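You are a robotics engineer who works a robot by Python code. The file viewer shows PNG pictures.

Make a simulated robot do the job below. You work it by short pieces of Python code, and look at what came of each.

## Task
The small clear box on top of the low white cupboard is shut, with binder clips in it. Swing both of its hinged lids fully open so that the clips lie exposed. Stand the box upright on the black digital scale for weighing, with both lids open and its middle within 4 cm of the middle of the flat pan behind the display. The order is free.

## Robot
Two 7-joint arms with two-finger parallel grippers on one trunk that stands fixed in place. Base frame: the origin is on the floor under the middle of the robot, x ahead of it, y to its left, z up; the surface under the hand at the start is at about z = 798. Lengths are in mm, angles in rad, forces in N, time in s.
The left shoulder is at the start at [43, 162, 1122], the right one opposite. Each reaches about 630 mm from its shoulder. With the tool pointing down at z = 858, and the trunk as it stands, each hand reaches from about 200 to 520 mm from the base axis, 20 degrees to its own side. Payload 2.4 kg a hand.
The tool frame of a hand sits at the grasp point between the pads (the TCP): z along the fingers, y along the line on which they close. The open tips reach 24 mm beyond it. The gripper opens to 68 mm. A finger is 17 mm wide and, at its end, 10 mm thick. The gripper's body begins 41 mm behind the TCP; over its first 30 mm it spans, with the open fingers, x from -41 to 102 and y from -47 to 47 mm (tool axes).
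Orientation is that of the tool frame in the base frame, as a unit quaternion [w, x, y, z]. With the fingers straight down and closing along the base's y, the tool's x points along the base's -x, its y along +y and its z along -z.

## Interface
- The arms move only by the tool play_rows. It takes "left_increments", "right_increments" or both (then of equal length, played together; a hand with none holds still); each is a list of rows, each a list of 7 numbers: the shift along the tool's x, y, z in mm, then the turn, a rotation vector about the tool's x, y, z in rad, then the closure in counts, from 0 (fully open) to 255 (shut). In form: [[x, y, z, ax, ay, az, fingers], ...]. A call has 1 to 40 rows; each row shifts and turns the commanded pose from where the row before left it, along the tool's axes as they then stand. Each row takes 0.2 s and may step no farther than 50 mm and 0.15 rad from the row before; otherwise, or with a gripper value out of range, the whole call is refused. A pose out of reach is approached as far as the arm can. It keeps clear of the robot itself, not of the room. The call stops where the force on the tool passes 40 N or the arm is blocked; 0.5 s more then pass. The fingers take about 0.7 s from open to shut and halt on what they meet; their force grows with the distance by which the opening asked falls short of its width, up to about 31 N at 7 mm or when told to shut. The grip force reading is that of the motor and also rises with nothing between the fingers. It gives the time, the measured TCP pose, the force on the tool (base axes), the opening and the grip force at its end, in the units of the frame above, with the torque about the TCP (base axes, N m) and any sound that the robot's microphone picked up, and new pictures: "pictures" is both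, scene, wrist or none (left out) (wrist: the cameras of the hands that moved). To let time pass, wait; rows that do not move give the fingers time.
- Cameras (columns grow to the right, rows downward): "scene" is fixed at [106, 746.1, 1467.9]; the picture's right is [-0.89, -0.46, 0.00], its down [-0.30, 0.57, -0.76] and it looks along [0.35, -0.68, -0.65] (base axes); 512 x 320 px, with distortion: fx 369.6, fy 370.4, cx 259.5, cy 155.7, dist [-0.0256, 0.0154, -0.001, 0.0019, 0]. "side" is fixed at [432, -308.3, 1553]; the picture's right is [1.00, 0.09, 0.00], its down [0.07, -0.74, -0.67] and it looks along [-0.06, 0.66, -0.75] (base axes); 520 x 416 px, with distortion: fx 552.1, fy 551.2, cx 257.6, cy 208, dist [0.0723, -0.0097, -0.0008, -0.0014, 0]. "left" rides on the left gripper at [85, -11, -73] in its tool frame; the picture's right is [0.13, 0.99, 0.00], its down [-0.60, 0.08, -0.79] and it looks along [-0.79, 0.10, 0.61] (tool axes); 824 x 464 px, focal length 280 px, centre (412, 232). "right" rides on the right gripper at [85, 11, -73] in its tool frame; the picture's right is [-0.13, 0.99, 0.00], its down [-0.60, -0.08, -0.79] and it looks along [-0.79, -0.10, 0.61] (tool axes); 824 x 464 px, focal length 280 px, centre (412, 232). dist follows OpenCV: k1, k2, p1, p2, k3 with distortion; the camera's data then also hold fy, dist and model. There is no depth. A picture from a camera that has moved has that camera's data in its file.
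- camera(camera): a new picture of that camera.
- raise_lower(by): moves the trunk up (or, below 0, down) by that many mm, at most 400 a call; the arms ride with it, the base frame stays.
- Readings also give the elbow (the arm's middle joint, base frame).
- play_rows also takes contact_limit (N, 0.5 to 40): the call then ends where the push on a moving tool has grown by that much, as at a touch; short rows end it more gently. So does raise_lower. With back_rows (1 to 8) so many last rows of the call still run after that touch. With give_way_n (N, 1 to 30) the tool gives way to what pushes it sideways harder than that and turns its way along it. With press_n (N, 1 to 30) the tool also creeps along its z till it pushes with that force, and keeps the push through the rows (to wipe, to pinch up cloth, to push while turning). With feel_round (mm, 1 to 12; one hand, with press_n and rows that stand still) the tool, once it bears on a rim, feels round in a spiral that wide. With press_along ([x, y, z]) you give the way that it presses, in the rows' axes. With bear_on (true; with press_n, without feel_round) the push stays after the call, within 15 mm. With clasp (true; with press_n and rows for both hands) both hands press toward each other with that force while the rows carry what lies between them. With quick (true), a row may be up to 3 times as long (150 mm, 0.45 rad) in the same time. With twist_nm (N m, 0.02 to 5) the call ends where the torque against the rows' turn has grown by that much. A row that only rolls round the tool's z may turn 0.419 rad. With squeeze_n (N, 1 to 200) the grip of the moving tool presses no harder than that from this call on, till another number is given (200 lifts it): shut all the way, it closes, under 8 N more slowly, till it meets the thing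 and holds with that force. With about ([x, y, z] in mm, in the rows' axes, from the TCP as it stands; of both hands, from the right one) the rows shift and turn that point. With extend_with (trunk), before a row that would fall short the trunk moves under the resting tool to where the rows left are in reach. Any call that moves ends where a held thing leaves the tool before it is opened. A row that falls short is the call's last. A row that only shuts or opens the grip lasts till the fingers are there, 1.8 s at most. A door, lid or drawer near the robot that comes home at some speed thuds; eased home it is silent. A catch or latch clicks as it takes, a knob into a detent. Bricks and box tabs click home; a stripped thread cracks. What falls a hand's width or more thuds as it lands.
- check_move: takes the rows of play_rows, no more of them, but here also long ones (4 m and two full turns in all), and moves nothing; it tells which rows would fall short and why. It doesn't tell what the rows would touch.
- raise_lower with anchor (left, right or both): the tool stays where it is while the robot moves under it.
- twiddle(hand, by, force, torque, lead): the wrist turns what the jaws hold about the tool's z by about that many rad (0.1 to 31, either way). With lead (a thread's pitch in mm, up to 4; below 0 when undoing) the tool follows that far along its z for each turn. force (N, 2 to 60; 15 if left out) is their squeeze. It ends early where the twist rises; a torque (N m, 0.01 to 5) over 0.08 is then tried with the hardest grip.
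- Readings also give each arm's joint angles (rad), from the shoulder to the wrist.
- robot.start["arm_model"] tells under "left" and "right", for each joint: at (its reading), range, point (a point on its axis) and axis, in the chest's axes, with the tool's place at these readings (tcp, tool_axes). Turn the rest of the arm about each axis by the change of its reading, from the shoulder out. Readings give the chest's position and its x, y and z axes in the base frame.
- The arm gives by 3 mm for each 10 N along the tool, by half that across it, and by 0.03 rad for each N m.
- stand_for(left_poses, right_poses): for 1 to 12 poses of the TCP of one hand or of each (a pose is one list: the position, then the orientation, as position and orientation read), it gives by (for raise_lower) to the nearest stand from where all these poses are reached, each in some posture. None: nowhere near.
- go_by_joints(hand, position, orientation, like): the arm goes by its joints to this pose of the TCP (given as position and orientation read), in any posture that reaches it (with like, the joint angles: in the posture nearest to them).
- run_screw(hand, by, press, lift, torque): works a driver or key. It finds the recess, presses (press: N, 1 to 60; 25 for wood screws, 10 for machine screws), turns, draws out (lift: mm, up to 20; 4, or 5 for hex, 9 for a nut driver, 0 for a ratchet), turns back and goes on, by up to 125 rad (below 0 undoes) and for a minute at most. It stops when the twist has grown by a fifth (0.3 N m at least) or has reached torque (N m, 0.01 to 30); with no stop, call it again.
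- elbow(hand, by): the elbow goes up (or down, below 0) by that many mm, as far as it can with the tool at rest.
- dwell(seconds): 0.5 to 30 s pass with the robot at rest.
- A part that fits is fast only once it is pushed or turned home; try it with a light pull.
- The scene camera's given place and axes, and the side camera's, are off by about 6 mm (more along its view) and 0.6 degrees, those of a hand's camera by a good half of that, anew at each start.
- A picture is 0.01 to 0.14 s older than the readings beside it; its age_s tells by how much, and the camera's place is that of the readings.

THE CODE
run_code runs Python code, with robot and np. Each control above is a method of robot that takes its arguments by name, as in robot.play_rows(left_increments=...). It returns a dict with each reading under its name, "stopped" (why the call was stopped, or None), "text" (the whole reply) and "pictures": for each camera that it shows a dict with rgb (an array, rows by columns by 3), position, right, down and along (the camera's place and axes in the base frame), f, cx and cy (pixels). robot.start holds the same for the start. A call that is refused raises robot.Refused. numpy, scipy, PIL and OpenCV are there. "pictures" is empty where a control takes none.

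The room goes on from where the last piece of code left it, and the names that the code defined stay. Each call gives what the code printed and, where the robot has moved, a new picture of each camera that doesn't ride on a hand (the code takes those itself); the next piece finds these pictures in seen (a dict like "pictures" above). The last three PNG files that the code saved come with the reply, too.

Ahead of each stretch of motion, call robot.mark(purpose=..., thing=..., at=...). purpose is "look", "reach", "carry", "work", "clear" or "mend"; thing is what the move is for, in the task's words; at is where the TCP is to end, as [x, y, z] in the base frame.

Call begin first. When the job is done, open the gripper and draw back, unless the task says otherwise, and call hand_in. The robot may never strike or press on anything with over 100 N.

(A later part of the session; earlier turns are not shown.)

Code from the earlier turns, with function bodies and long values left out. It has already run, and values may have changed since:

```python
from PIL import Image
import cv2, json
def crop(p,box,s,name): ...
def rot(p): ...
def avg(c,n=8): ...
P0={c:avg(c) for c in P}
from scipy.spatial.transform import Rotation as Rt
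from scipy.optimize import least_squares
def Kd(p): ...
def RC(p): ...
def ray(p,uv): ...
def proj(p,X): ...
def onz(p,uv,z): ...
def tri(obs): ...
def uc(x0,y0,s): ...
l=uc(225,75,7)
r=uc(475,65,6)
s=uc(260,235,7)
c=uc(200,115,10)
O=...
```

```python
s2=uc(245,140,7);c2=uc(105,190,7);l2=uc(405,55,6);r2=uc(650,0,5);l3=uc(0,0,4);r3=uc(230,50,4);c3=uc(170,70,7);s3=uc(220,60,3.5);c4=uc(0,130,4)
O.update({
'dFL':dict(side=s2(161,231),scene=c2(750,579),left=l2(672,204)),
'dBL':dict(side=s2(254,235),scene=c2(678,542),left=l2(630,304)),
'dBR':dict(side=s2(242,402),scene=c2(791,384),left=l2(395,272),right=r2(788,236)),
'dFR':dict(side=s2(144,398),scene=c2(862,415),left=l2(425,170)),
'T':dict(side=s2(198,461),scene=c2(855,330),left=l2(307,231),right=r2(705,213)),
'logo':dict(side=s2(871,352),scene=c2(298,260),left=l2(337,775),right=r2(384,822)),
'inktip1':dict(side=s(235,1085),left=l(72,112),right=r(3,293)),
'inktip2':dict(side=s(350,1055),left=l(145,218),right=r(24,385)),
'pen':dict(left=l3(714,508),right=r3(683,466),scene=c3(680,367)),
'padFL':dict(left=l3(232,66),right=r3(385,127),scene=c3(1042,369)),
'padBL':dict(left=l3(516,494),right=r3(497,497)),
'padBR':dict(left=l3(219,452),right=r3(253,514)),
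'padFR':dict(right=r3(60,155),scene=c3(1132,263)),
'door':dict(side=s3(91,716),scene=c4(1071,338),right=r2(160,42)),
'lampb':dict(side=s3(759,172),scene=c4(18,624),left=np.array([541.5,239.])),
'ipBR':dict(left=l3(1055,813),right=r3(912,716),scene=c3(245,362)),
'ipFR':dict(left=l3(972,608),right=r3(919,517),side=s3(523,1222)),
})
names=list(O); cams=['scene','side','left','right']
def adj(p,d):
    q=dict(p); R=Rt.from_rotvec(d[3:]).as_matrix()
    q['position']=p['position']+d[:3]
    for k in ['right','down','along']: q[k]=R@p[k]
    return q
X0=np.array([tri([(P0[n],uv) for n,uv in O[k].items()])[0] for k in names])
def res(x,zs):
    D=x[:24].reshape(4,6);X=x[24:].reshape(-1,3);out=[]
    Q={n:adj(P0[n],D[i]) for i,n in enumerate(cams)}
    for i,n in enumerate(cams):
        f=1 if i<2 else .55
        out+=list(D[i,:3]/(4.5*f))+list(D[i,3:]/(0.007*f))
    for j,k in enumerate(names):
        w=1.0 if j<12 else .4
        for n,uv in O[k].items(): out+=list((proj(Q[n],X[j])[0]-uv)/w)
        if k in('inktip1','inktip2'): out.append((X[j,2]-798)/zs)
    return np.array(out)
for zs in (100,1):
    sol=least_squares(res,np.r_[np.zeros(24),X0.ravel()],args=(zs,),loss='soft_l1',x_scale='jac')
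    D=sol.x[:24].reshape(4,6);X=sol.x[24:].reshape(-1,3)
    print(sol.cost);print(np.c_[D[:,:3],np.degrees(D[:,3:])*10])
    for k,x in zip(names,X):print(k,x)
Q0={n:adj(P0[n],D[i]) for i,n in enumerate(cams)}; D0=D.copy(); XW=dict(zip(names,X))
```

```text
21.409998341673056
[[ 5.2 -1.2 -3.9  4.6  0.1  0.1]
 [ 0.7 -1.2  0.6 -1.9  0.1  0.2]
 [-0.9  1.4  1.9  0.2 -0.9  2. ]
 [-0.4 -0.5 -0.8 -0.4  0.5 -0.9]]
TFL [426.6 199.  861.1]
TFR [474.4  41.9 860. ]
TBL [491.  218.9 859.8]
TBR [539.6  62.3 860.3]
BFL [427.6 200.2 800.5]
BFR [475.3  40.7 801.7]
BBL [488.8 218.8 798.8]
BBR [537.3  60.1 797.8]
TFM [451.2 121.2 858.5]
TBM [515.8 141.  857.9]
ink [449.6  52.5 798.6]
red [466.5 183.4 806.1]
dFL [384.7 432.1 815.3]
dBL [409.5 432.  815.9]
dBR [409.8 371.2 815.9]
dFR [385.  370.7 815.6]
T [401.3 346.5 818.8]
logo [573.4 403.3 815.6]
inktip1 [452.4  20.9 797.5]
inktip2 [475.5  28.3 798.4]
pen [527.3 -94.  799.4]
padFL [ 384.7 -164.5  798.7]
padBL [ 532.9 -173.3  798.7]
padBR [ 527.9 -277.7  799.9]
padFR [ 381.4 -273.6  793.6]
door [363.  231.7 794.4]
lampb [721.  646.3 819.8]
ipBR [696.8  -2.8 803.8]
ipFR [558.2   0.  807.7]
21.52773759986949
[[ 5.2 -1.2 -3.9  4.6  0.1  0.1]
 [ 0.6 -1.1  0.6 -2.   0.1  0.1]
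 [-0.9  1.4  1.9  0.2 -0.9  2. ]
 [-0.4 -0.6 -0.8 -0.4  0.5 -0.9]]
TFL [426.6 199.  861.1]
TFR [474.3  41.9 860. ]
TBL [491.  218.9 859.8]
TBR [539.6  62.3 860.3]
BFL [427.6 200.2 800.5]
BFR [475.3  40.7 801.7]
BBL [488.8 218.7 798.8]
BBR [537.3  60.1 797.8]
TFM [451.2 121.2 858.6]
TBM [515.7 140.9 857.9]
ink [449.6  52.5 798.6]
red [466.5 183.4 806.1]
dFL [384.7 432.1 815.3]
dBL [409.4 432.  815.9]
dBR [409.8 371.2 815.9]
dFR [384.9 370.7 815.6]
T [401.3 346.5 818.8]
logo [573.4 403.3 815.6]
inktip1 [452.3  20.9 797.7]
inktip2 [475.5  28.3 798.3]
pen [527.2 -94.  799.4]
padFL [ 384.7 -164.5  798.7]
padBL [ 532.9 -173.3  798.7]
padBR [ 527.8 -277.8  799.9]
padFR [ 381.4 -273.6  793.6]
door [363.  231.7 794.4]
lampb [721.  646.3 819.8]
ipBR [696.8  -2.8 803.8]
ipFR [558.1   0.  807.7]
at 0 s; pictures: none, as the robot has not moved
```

```python
def q2R(q): return Rt.from_quat([q[1],q[2],q[3],q[0]]).as_matrix()
def R2q(R):
    q=Rt.from_matrix(R).as_quat(); return [float(q[3]),float(q[0]),float(q[1]),float(q[2])]
kz=np.array([0,0,1.])
def du(yaw):
    a=np.radians(yaw); return np.array([np.cos(a),np.sin(a),0]),np.array([-np.sin(a),np.cos(a),0])
def Rtool(yaw,tilt,roll=0):
    d,u=du(yaw);a=np.radians(tilt)
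    z=np.sin(a)*d-np.cos(a)*kz; R=np.c_[np.cross(u,z),u,z]
    return R@Rt.from_rotvec([0,0,np.radians(roll)]).as_matrix()
def pose(p,R): return [float(v) for v in p]+R2q(R)
for nm,pts,cam in [('side',[s2(112,330),s2(948,370),s2(520,117),s2(520,590)],'side'),('left',[l2(550,128),l2(300,812),l2(745,490),l2(135,450)],'left')]:
    print(nm,[onz(Q0[cam],p,815.7) for p in pts])
yaw=17.0; d,u=du(yaw); F=np.array([451.2,120.5,858.])
Hk=np.array([-8.5,0,24])
R45=Rtool(yaw,45)
def arc(off,th,rad=60): 
    t=np.radians(th); return F+off*u+66*d+rad*(-np.cos(t)*d+np.sin(t)*kz)
for hand in ['left','right']:
  for off in (41,-41):
    for ths in ([0,45,90],[0,45,90,120],[0,45,90,135,180]):
        r_=robot.stand_for(**{hand+'_poses':[pose(arc(off,t)-R45@Hk,R45) for t in ths]}); print(hand,off,ths,r_['text'])
for yw in (0,17,28):
  for tl in (0,20,30,45):
    print(yw,tl,robot.stand_for(left_poses=[pose(F+32*d-5*kz,Rtool(17,tl)),pose([500,402,872],Rtool(yw,tl))])['text'])
```

```text
side [array([374.4, 393.6, 815.7]), array([592.7, 398.4, 815.7]), array([480.2, 485.2, 815.7]), array([483.1, 313.5, 815.7])]
left [array([372. , 396.5, 815.7]), array([591.5, 394.6, 815.7]), array([455.8, 485. , 815.7]), array([466.6, 316.3, 815.7])]
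left 41 [0, 45, 90] by: 0.0
left 41 [0, 45, 90, 120] by: 0.0
left 41 [0, 45, 90, 135, 180] by: -100.0
left -41 [0, 45, 90] by: 0.0
left -41 [0, 45, 90, 120] by: -100.0
left -41 [0, 45, 90, 135, 180] by: -200.0
right 41 [0, 45, 90] by: -100.0
right 41 [0, 45, 90, 120] by: None
right 41 [0, 45, 90, 135, 180] by: None
right -41 [0, 45, 90] by: -100.0
right -41 [0, 45, 90, 120] by: -100.0
right -41 [0, 45, 90, 135, 180] by: None
0 0 by: None
0 20 by: None
0 30 by: -200.0
0 45 by: -200.0
17 0 by: None
17 20 by: None
17 30 by: -200.0
17 45 by: -200.0
28 0 by: None
28 20 by: None
28 30 by: -200.0
28 45 by: -200.0
at 0 s; pictures: scene, side
```

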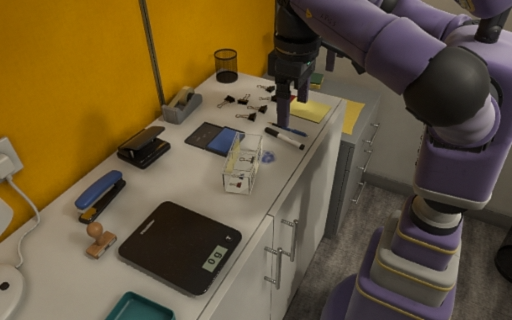

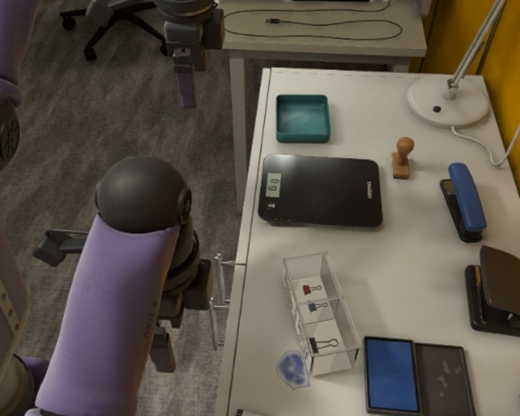

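```python
robot.mark(purpose="reach",thing="left hinged lid of the clear box",at=[297,268,949])
S=robot.raise_lower(by=-200)
print(S['text'])
P1={c:avg(c,6) for c in ['left','right']}; S1=S
Image.fromarray(np.vstack([P1['left']['rgb'],P1['right']['rgb']])).save('c.png')
```

```text
time: 3.0
left_position: [296.8, 268.8, 950.0]
left_orientation: [0.001, 0.0, 1.0, -0.001]
left_ft_force: [-0.1, 0.7, 0.0]
left_ft_torque: [-0.03, 0.01, 0.0]
left_opening: 67.8
left_grasp_force: 0.0
left_joint angles: [0.283, 2.136, 0.436, 1.913, 2.274, -1.758, 0.531]
left_elbow: [97.6, 360.9, 1057.8]
right_position: [323.0, -46.3, 890.1]
right_orientation: [-0.001, -0.001, 1.0, 0.0]
right_ft_force: [0.4, 0.1, -0.1]
right_ft_torque: [0.01, 0.0, -0.01]
right_opening: 67.8
right_grasp_force: 0.1
right_joint angles: [1.925, 0.447, -1.089, 1.962, 1.887, -2.012, 1.611]
right_elbow: [300.7, -247.0, 957.5]
trunk travel left (down, up): [-137.0, 713.0]
chest position: [63.9, 2.5, 924.1]
chest axes: [[0.9697, -0.0003, -0.2443], [0.0, 1.0, -0.0013], [0.2443, 0.0013, 0.9697]]
at 3 s; pictures: scene, side, c.png
```

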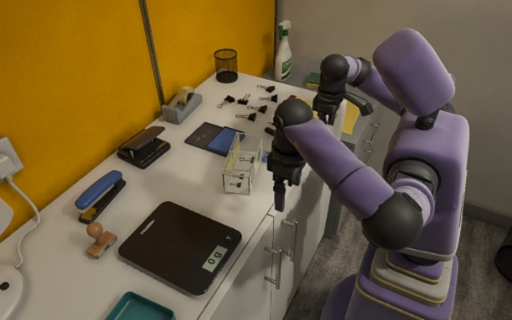

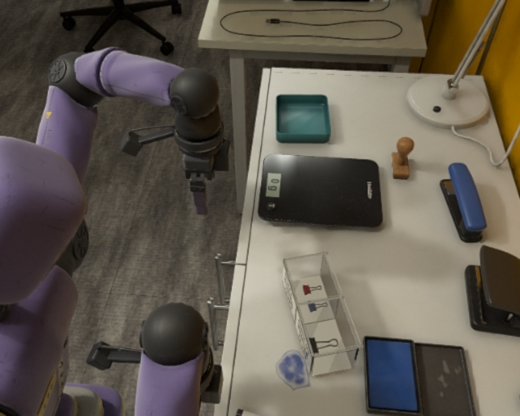

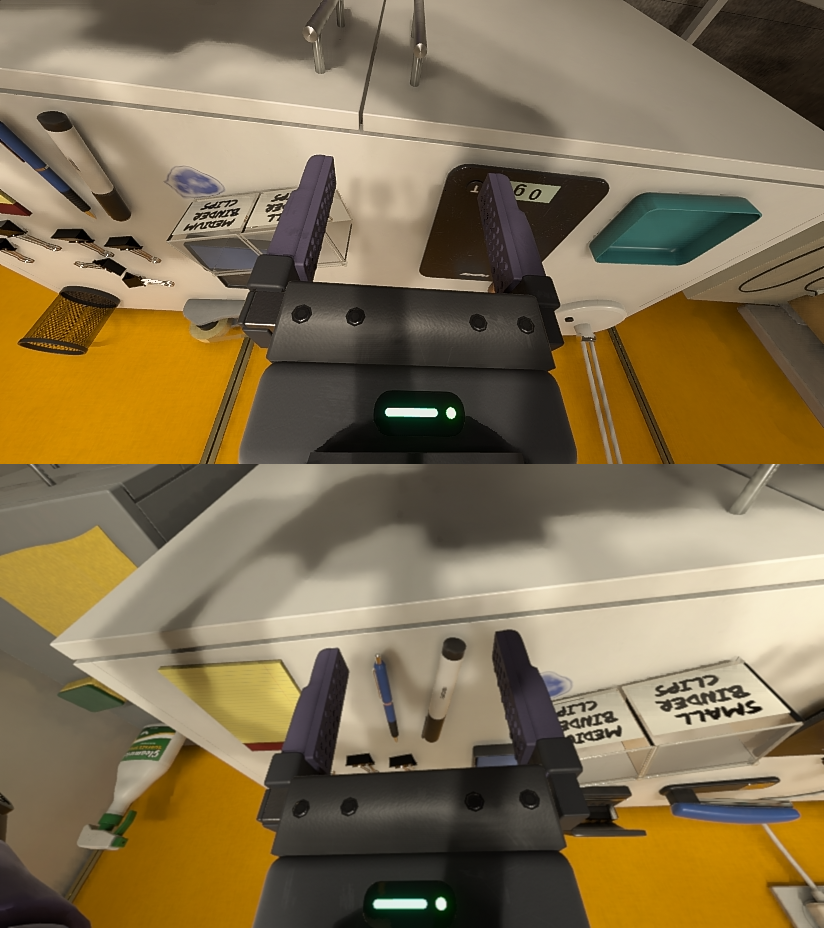

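```python
crop(P1['left'],(155,175,365,290),7,'a.png')
crop(P1['right'],(600,180,815,330),7,'b.png')
crop(P1['left'],(470,160,560,290),8,'c.png')
```

```text
at 3 s; pictures: a.png, b.png, c.png
```

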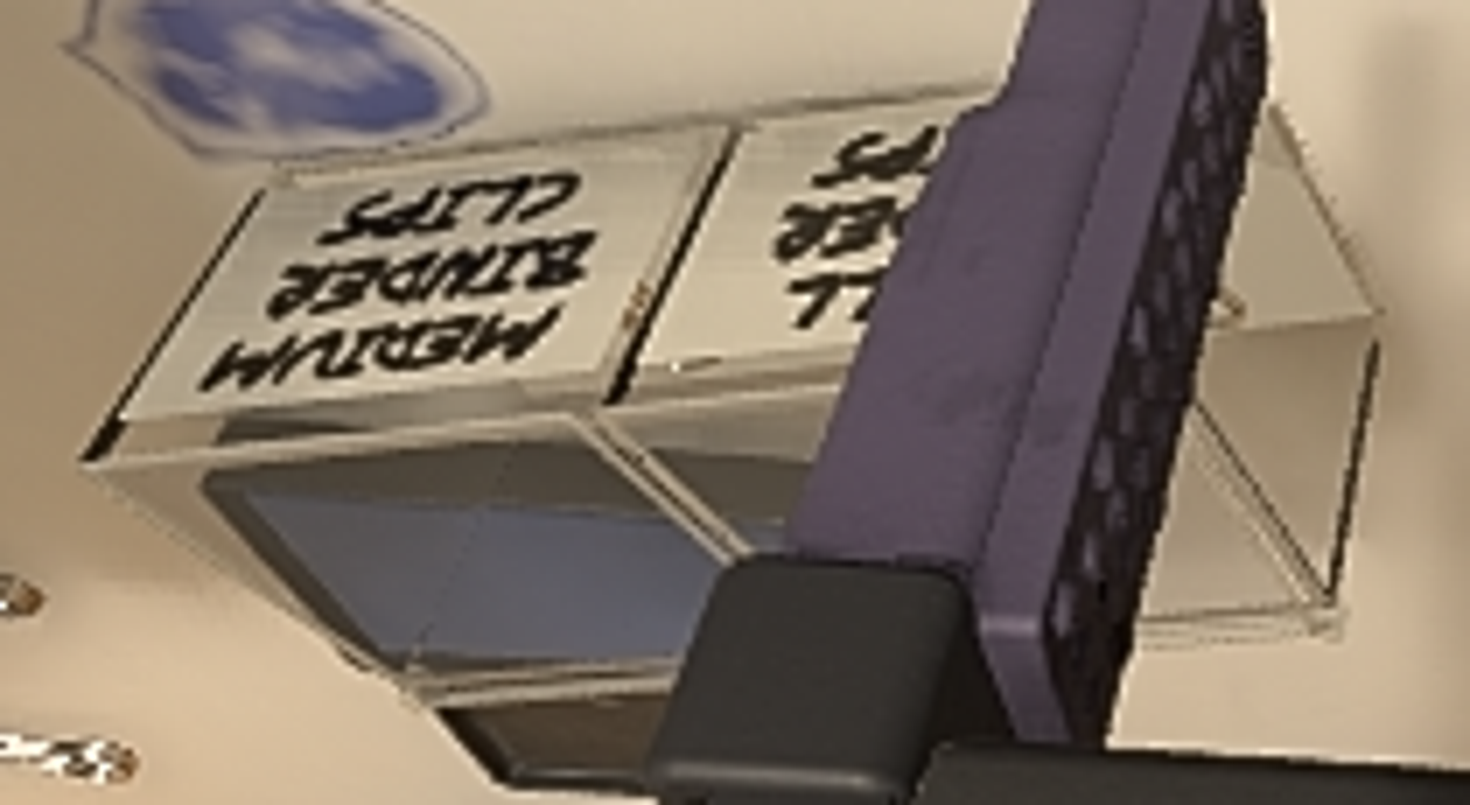

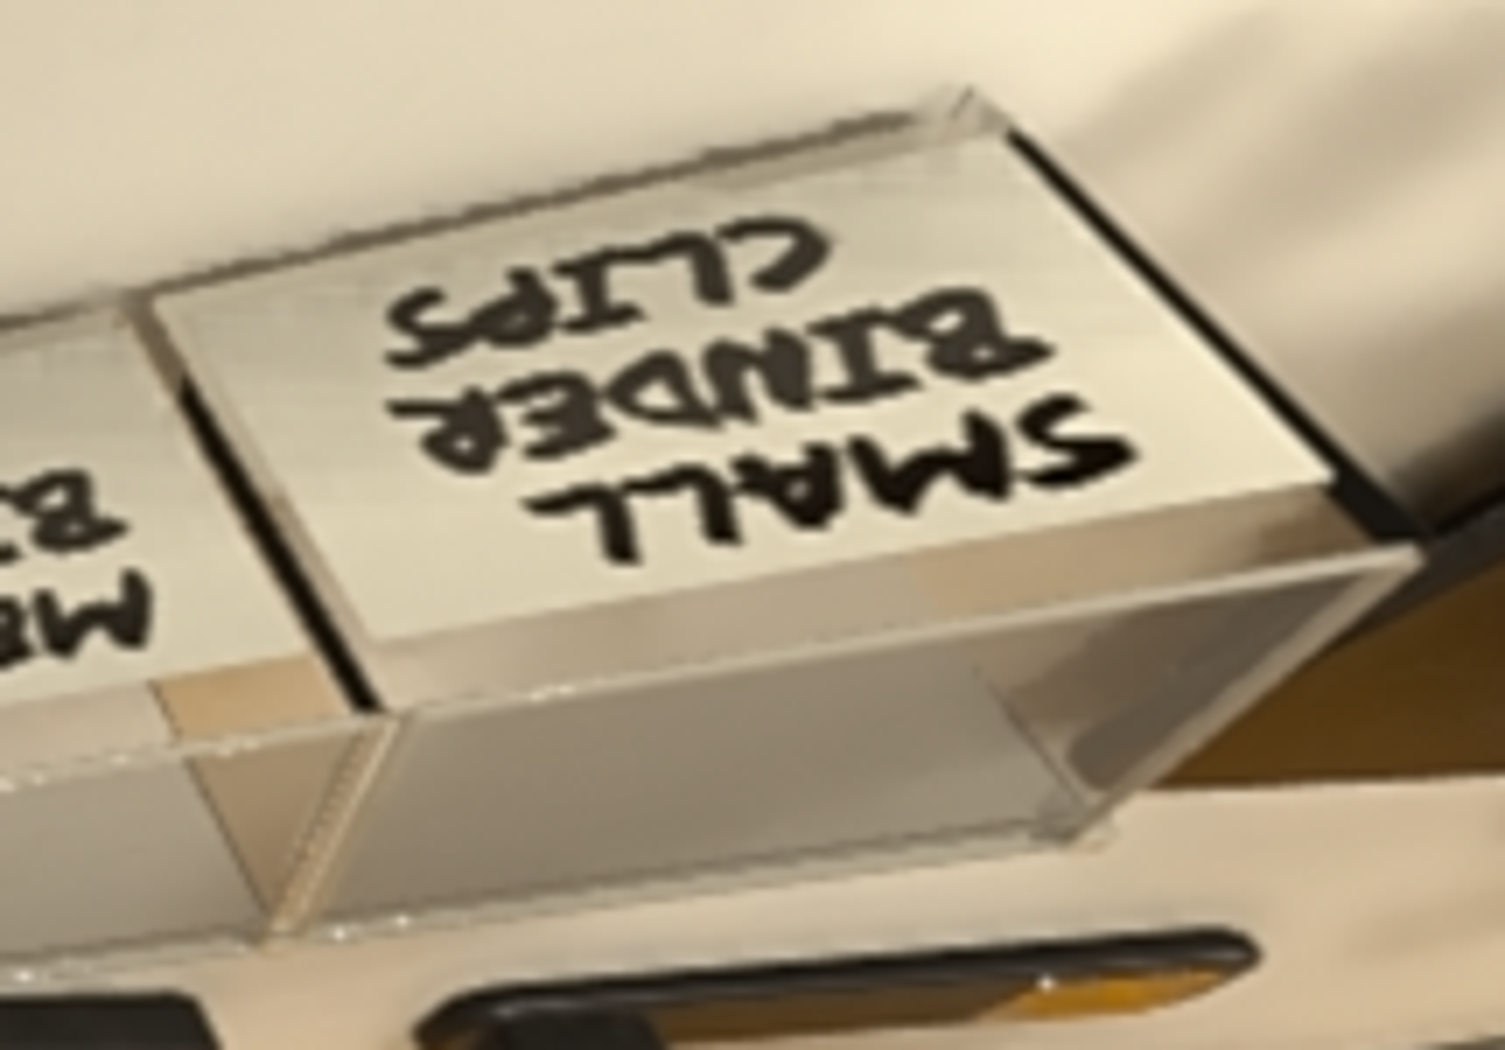

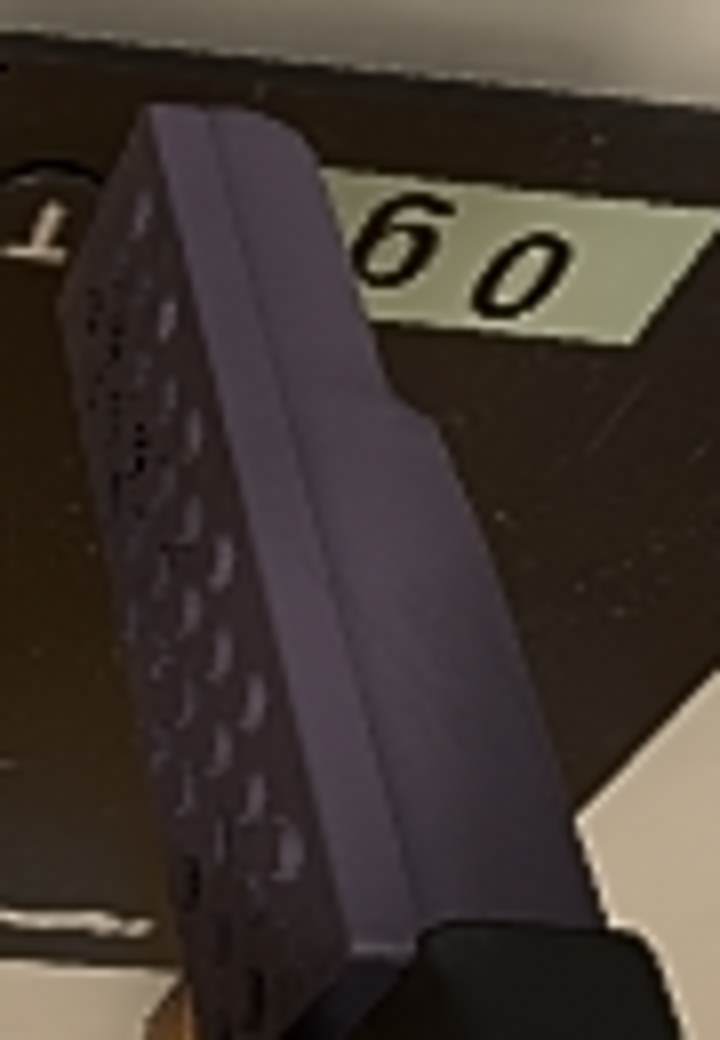

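```python
from scipy.spatial.transform import Slerp
from scipy.interpolate import CubicSpline, PchipInterpolator
def cur(h): return np.array(S[h+'_position'],float), q2R(S[h+'_orientation'])
def rows_from(h,poses,start=None):
    p,R=start if start else cur(h); rows=[]
    for pn,Rn,g in poses:
        rows.append([*map(float,R.T@(pn-p)),*map(float,Rt.from_matrix(R.T@Rn).as_rotvec()),int(round(g))]); p,R=pn,Rn
    return rows
G={'left':0,'right':0}
def path(h,wps,step=22,astep=0.08,start=None):
    p,R=start if start else cur(h)
    ps=[p]+[np.array(w[0],float) for w in wps]; Rs=[R]+[w[1] for w in wps]; gs=[G[h]]+[w[2] for w in wps]
    t=[0]
    for i in range(1,len(ps)):
        t.append(t[-1]+max(np.linalg.norm(ps[i]-ps[i-1])/step,Rt.from_matrix(Rs[i-1].T@Rs[i]).magnitude()/astep,1e-3))
    n=max(2,int(np.ceil(t[-1]))); x=np.arange(1,n+1)/n; tt=np.clip(t[-1]*(3*x**2-2*x**3),0,t[-1])
    sp=PchipInterpolator(t,np.array(ps)); sl=Slerp(t,Rt.from_matrix(Rs))
    return [(sp(a),sl(a).as_matrix(),float(np.interp(a,t,gs))) for a in tt]
CMD={}
def play(h,poses,start=None,**kw):
    global S
    S=robot.play_rows(**{h+'_increments':rows_from(h,poses,start)},**kw); G[h]=poses[-1][2]; CMD[h]=poses[-1][:2]
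    p,R=cur(h)
    print('stopped',S['stopped'],'pos',p,'err',p-poses[-1][0],'angerr',np.degrees(Rt.from_matrix(R@poses[-1][1].T).as_rotvec()).round(2).tolist(),'F',S[h+'_ft_force'],'T',S[h+'_ft_torque'],'open',S[h+'_opening'],'q',S[h+'_joint angles'],[l for l in S['text'].split('\n') if 'sound' in l])
    return S
def chk(h,poses):
    print(robot.check_move(**{h+'_increments':rows_from(h,poses)})['text'])
def Rl(psi,pitch,yw=None):
    yw=yaw if yw is None else yw
    return Rt.from_rotvec(-np.radians(pitch)*du(yw)[1]).as_matrix()@Rtool(yw-psi,0)
CL=np.array([-8.5,-34,16.]); CR=np.array([-8.5,34,16.])
print(Rl(30,30)[:,2])
def lidposes(C,psi,off,L): return [(arc(off,t,66)-Rl(psi,pt)@C,Rl(psi,pt),0) for t,pt in L]
L=[(0,-4),(8,-4),(30,20),(60,40),(90,45),(120,45),(150,45),(180,45)]
R0=Rl(30,-4); pc=arc(35,0,66)-R0@CL
wp=(pc-25*d+45*kz+10*u,R0,0); print(pc,wp[0])
chk('left',[wp]+lidposes(CL,30,35,L))
chk('right',lidposes(CR,-30,-35,L))
```

```text
[ 0.5  0.1 -0.9]
[441.4 189.3 873.3] [414.5 191.6 918.3]
every row is in reach
right hand would fall short: row 1, 2, 3 (row 1: the arm is stretched; short by 21.0 mm and 0.087 rad; another posture of the arm reaches the last pose; with extend_with the robot looks for a place from which the rows are in reach)
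at 3 s; pictures: scene, side
```

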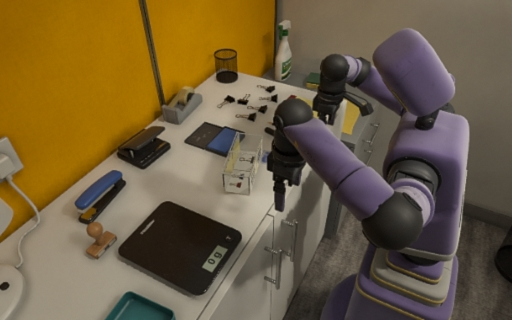

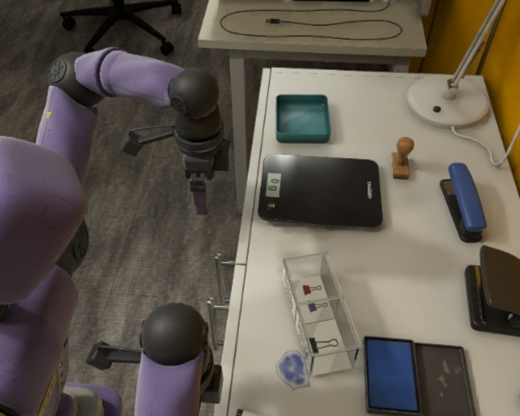

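```python
robot.mark(purpose="reach",thing="left hinged lid of the clear box",at=wp[0].tolist())
play('left',path('left',[wp],step=20))
P2={c:avg(c,8) for c in ['left']}; S2=S
Image.fromarray(P2['left']['rgb']).resize((1648,928),Image.BICUBIC).save('c.png')
```

```text
stopped None pos [414.2 191.1 917.8] err [-0.3 -0.5 -0.5] angerr [0.24, 0.2, -0.11] F [-0.6, -0.1, -0.2] T [0.01, 0.02, 0.0] open 67.8 q [-0.475, 2.473, 0.918, 1.445, 2.251, -1.662, 0.347] []
at 6 s; pictures: scene, side, c.png
```

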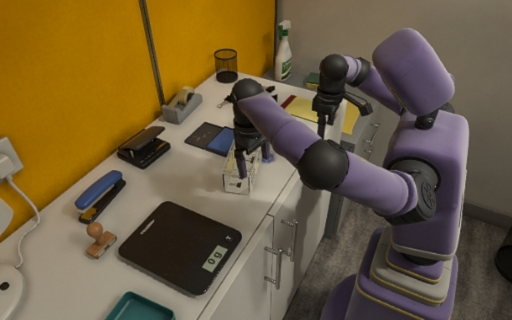

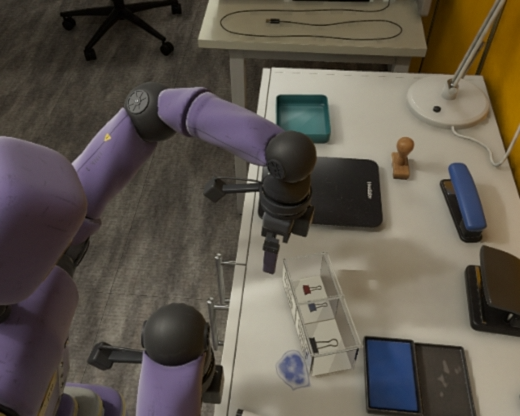

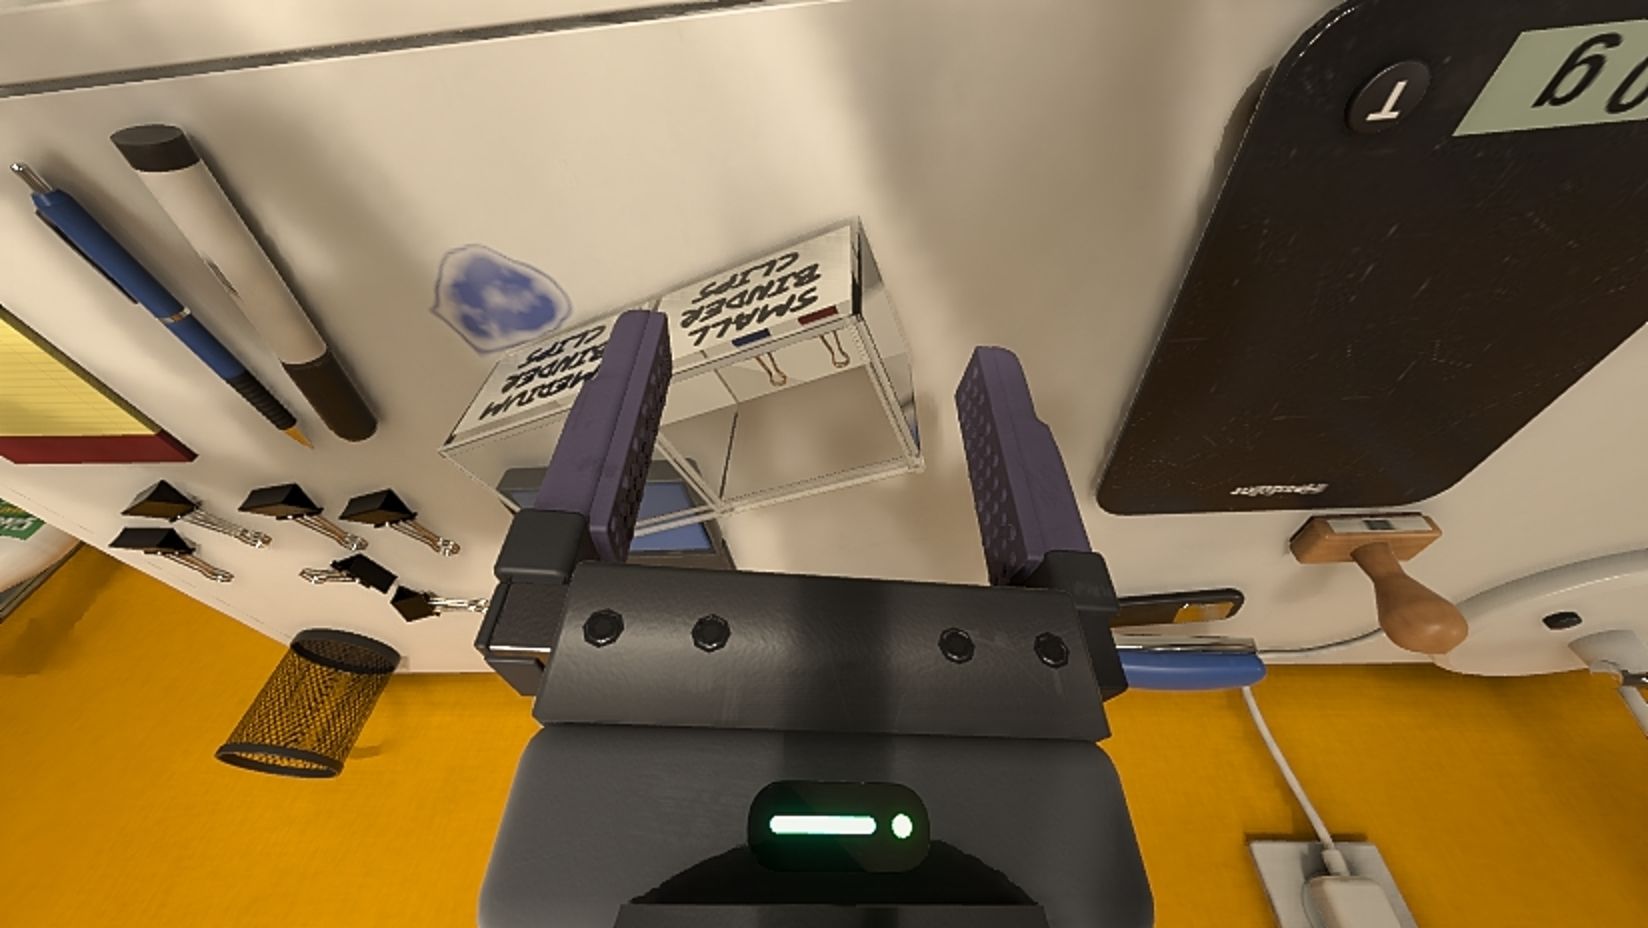

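```python
crop(P2['left'],(320,100,480,270),8,'a.png')
crop(P2['left'],(205,140,345,270),8,'b.png')
P2['side']=avg('side',6)
crop(P2['side'],(245,215,375,385),7,'c.png')
```

```text
at 6 s; pictures: a.png, b.png, c.png
```

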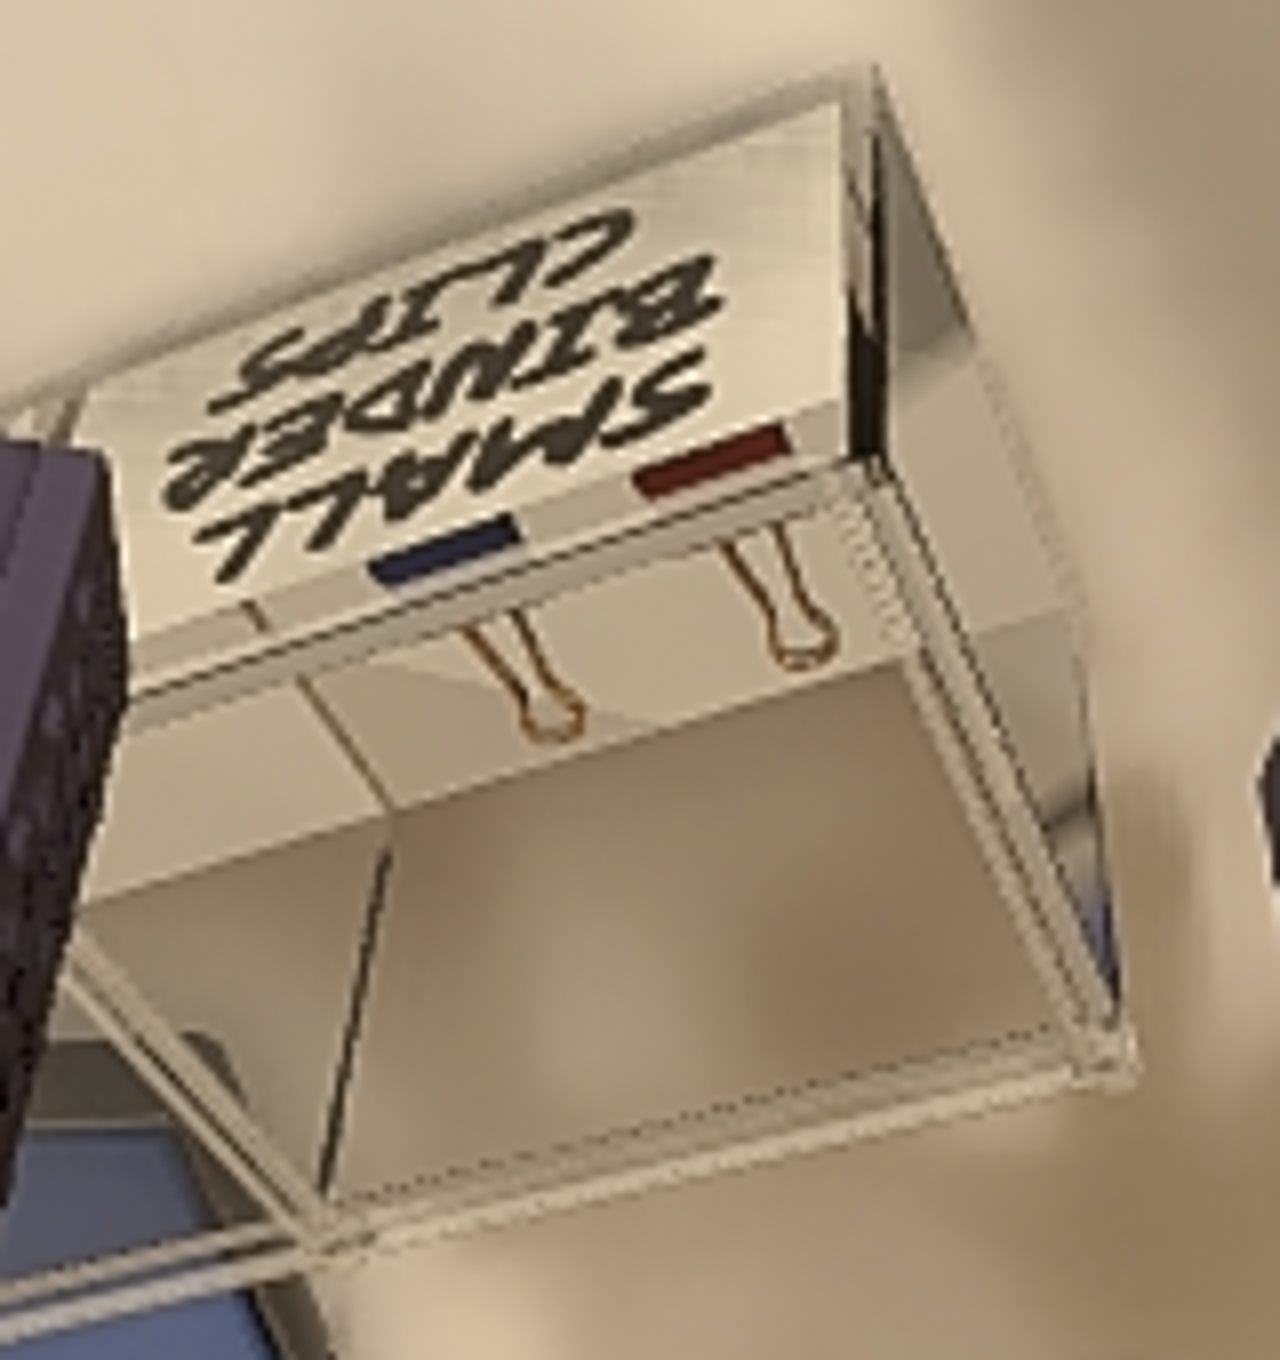

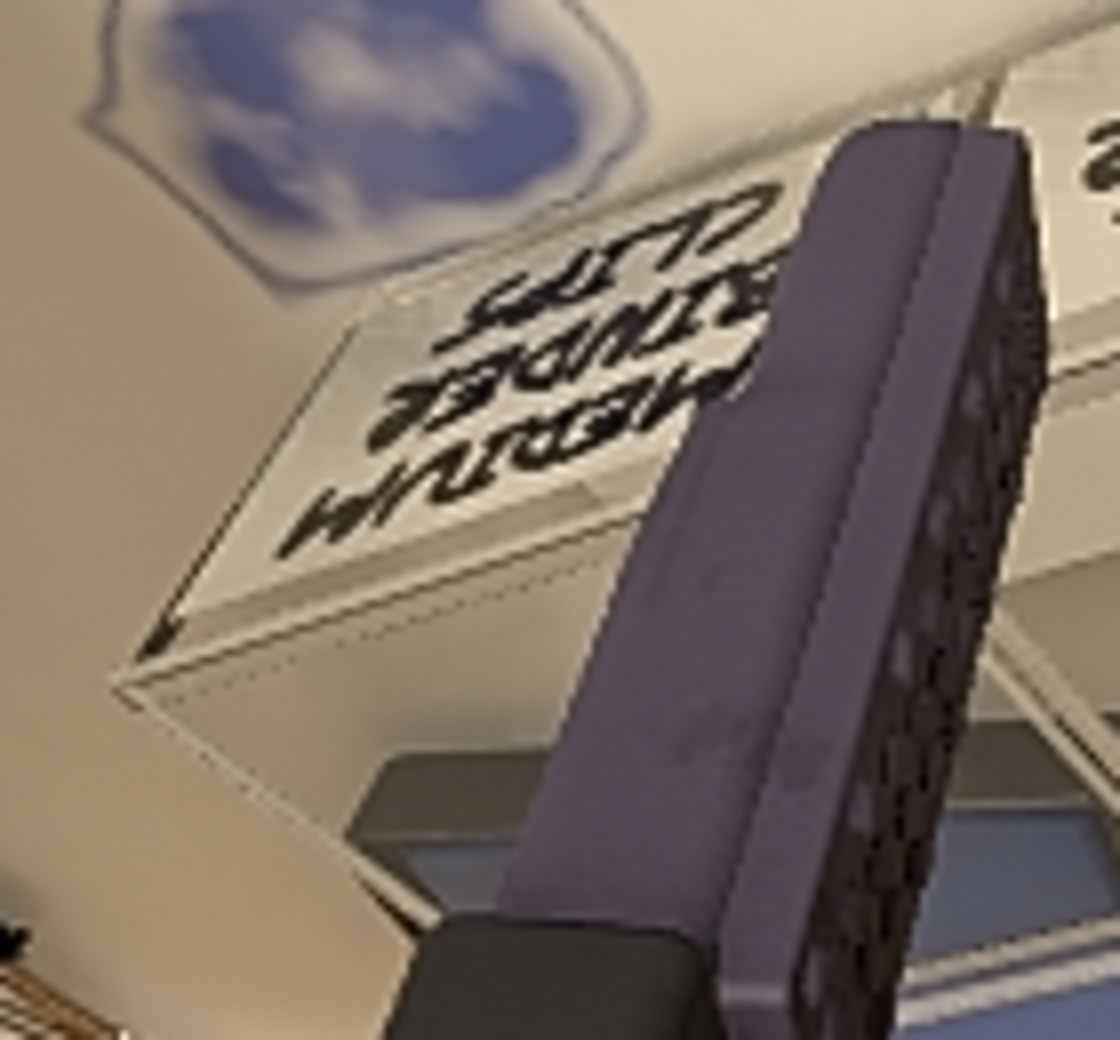

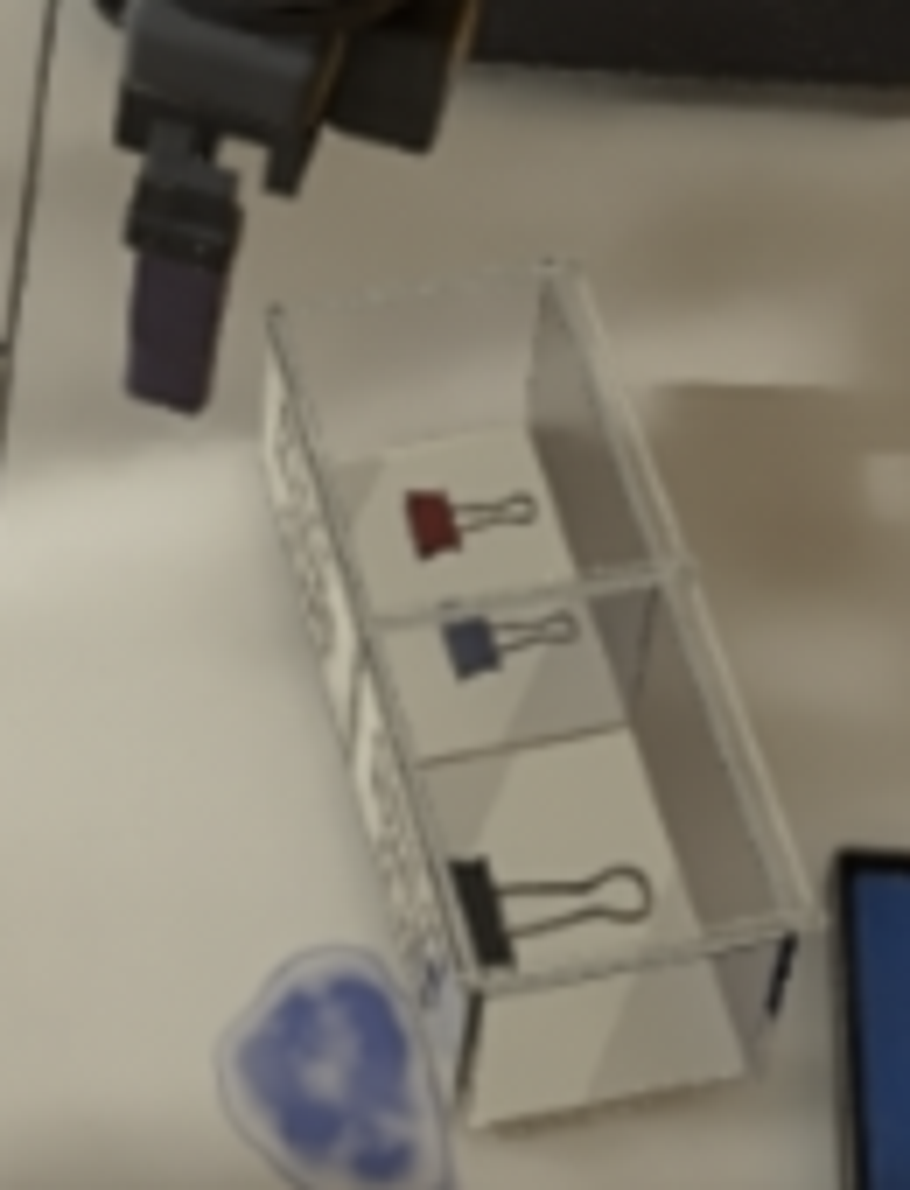

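```python
la=uc(320,100,8); lb=uc(205,140,8); l1=uc(155,175,7); r1=uc(600,180,7); lf=uc(0,0,2); lt=uc(470,160,8); s4=uc(245,215,7)
V={'scene':(P0['scene'],'scene',None),'side':(P0['side'],'side',None),'left':(P0['left'],'left',robot.start),'right':(P0['right'],'right',robot.start),
   'l1':(P1['left'],'left',S1),'r1':(P1['right'],'right',S1),'l2':(P2['left'],'left',S2)}
def camadj(p,cam,St,Dm):
    dd=Dm[cams.index(cam)]
    if St is None: return adj(p,dd)
    R=q2R(St[cam+'_orientation']); return adj(p,np.r_[R@dd[:3],R@dd[3:]])
O2={k:dict(v) for k,v in O.items() if k not in ('ink','red','TBL','TBR','TBM','BBL','BBR','TFM','BFR')}
O2['TFL']=dict(left=l(876,262),right=r(1043,226),side=s(168,172),r1=r1(1418,538),l2=la(886,456))
O2['TFR']=dict(left=l(103,374),right=r(124,530),l1=l1(80,461),l2=lb(118,672))
O2['BFL'].update(l2=la(876,62),r1=r1(972,88))
O2['LbL']=dict(l2=la(838,101),r1=r1(1003,133))
O2['LtL']=dict(l2=la(845,397),r1=r1(1338,478))
O2['LtR']=dict(l1=l1(640,373),r1=r1(372,641))
O2['RtR']=dict(l1=l1(120,421),l2=lb(172,620))
O2['TFM']=dict(l1=l1(612,404),r1=r1(374,711),left=l(488,308),right=r(543,392))
O2['HL']=dict(l2=la(1112,1055),l1=l1(1325,617),r1=r1(1085,825),left=l(968,542),right=r(968,515),side=s(460,126))
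O2['HM']=dict(l2=la(335,1240),r1=r1(278,935),right=r(552,632),side=s(575,433))
O2['HR']=dict(l1=l1(415,703),left=l(292,640),side=s(703,780))
O2['inktip1'].update(l2=lb(80,122),l1=l1(58,47)); O2['inktip2'].update(l2=lb(282,297),l1=l1(198,158))
O2['dBR'].update(l2=lf(1452,136)); O2['dFR'].update(l2=lf(1522,31)); O2['T'].update(l2=lf(1384,114)); O2['logo'].update(l2=lf(1279,490))
O2['pen'].update(l2=lf(314,449)); O2['padBL'].update(l2=lf(194,461))
p2,R2=cur('left')
TP=[([8.5,33.9,24],lt(148,103)),([-8.5,33.9,24],lt(58,305)),([8.5,-33.9,24],la(105,452)),([-8.5,-33.9,24],la(130,670))]
for t,uv in TP: print(proj(P2['left'],p2+R2@np.array(t)),uv)
names=list(O2)
X0=np.array([tri([(V[n][0],uv) for n,uv in O2[k].items()])[0] for k in names])
def res(x):
    D=x[:24].reshape(4,6);X=x[24:].reshape(-1,3);out=[]
    Q={n:camadj(*v,D) for n,v in V.items()}
    for i,n in enumerate(cams):
        f=1 if i<2 else .55
        out+=list(D[i,:3]/(4.5*f))+list(D[i,3:]/(0.007*f))
    for j,k in enumerate(names):
        for n,uv in O2[k].items(): out+=list((proj(Q[n],X[j])[0]-uv)/.45)
        if k in('inktip1','inktip2'): out.append((X[j,2]-798)/1)
    for t,uv in TP: out+=list((proj(Q['l2'],p2+R2@np.array(t))[0]-uv)/1.0)
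    return np.array(out)
sol=least_squares(res,np.r_[np.zeros(24),X0.ravel()],loss='soft_l1',x_scale='jac')
DM=sol.x[:24].reshape(4,6);X=sol.x[24:].reshape(-1,3); XW=dict(zip(names,X))
print(sol.cost,len(sol.fun),sol.fun[-8:]);print(np.c_[DM[:,:3],np.degrees(DM[:,3:])*10])
def bx(x): return np.array([(x-F)@d,(x-F)@u,x[2]])
for k,x in zip(names,X):print(k,x,bx(x))
```

```text
[[492.2 170.3]] [488.  172.4]
[[479.9 197.2]] [476.8 197.6]
[[336.6 153.7]] [332.6 156. ]
[[339.5 183.7]] [335.8 183.2]
59.23454681277512 234 [ 0.  -0.9 -0.6  0.5  0.  -1.5  0.2  1.1]
[[ 6.1 -4.3 -9.1  3.6 -0.  -1.2]
 [ 0.5  0.9 -1.9 -2.6  2.1 -0.4]
 [ 0.7  1.9 -0.   1.6  0.3 -0.7]
 [ 2.7 -0.1  3.3  0.1 -0.8  1.2]]
TFL [425.4 199.8 858.2] [ -1.5  83.4 858.2]
TFR [471.6  40.7 857.5] [ -3.8 -82.2 857.5]
BFL [425.2 199.8 798.2] [ -1.7  83.5 798.2]
dFL [383.  429.5 815.9] [ 25.1 315.5 815.9]
dBL [407.6 429.4 816.4] [ 48.6 308.2 816.4]
dBR [407.5 369.2 816.5] [ 30.9 250.6 816.5]
dFR [383.2 368.7 816.9] [  7.5 257.3 816.9]
T [399.  344.7 819.3] [ 15.6 229.6 819.3]
logo [570.1 400.6 816.2] [195.6 233.1 816.2]
inktip1 [449.2  20.3 798.3] [-31.2 -95.2 798.3]
inktip2 [472.9  28.3 797.8] [ -6.2 -94.5 797.8]
pen [522.8 -92.7 801.8] [   6.1 -224.8  801.8]
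padFL [ 381.6 -162.6  800.7] [-149.3 -250.4  800.7]
padBL [ 529.  -171.9  800.1] [ -11.1 -302.3  800.1]
padBR [ 522.8 -274.4  802.7] [ -46.9 -398.6  802.7]
padFR [ 378.1 -270.3  795.7] [-184.2 -352.3  795.7]
door [360.8 230.5 794.9] [-54.3 131.6 794.9]
lampb [717.4 641.4 819.5] [406.9 420.3 819.5]
ipBR [691.8  -2.7 805.1] [ 194.1 -188.2  805.1]
ipFR [554.8   0.  808. ] [  63.8 -145.5  808. ]
LbL [423.9 196.7 806.2] [ -3.8  80.9 806.2]
LtL [424.6 197.  851.6] [ -3.1  81.  851.6]
LtR [448.2 123.2 850.7] [ -2.    3.4 850.7]
RtR [473.5  40.4 848.6] [ -2.1 -83.1 848.6]
TFM [449.3 121.  856.5] [ -1.7   1.1 856.5]
HL [488.9 217.3 859.8] [ 64.3  81.6 859.8]
HM [512.6 139.4 860. ] [ 64.2   0.2 860. ]
HR [536.4  62.  860. ] [ 64.3 -80.9 860. ]
at 6 s; pictures: none, as the robot has not moved
```

```python
F=np.array([451.2,120.5,860.])-2.2*d+0.5*u
def arc(off,th,rad=66.5): 
    t=np.radians(th); return F+off*u+66.5*d+rad*(-np.cos(t)*d+np.sin(t)*kz)
def pic(c,n=6):
    return camadj(avg(c,n),c,S if c in('left','right') else None,DM)
R0=Rl(30,-8); pc=arc(35,0)-R0@CL
robot.mark(purpose="reach",thing="left hinged lid of the clear box",at=(pc-3*d).tolist())
play('left',path('left',[(pc-12*d+12*kz,R0,0),(pc-3*d,R0,0)],step=10))
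P3={c:pic(c) for c in ['left','right','side']}; S3=S
p,R=cur('left'); print(bx(p+R@CL), proj(P3['left'],p+R@CL))
crop(P3['left'],(310,120,500,300),7,'a.png')
crop(P3['right'],(600,150,824,330),6,'b.png')
crop(P3['side'],(245,215,375,385),7,'c.png')
```

```text
stopped None pos [436.7 189.9 874.9] err [-0.6  1.3  0.4] angerr [0.1, -0.12, 0.34] F [-1.1, 0.0, 1.1] T [-0.02, 0.0, -0.01] open 67.8 q [-0.67, 2.506, 0.972, 1.33, 2.21, -1.634, 0.309] []
[ -2.9  36.4 860.3] [[334.6 197.4]]
at 7 s; pictures: scene, side, a.png, b.png, c.png
```

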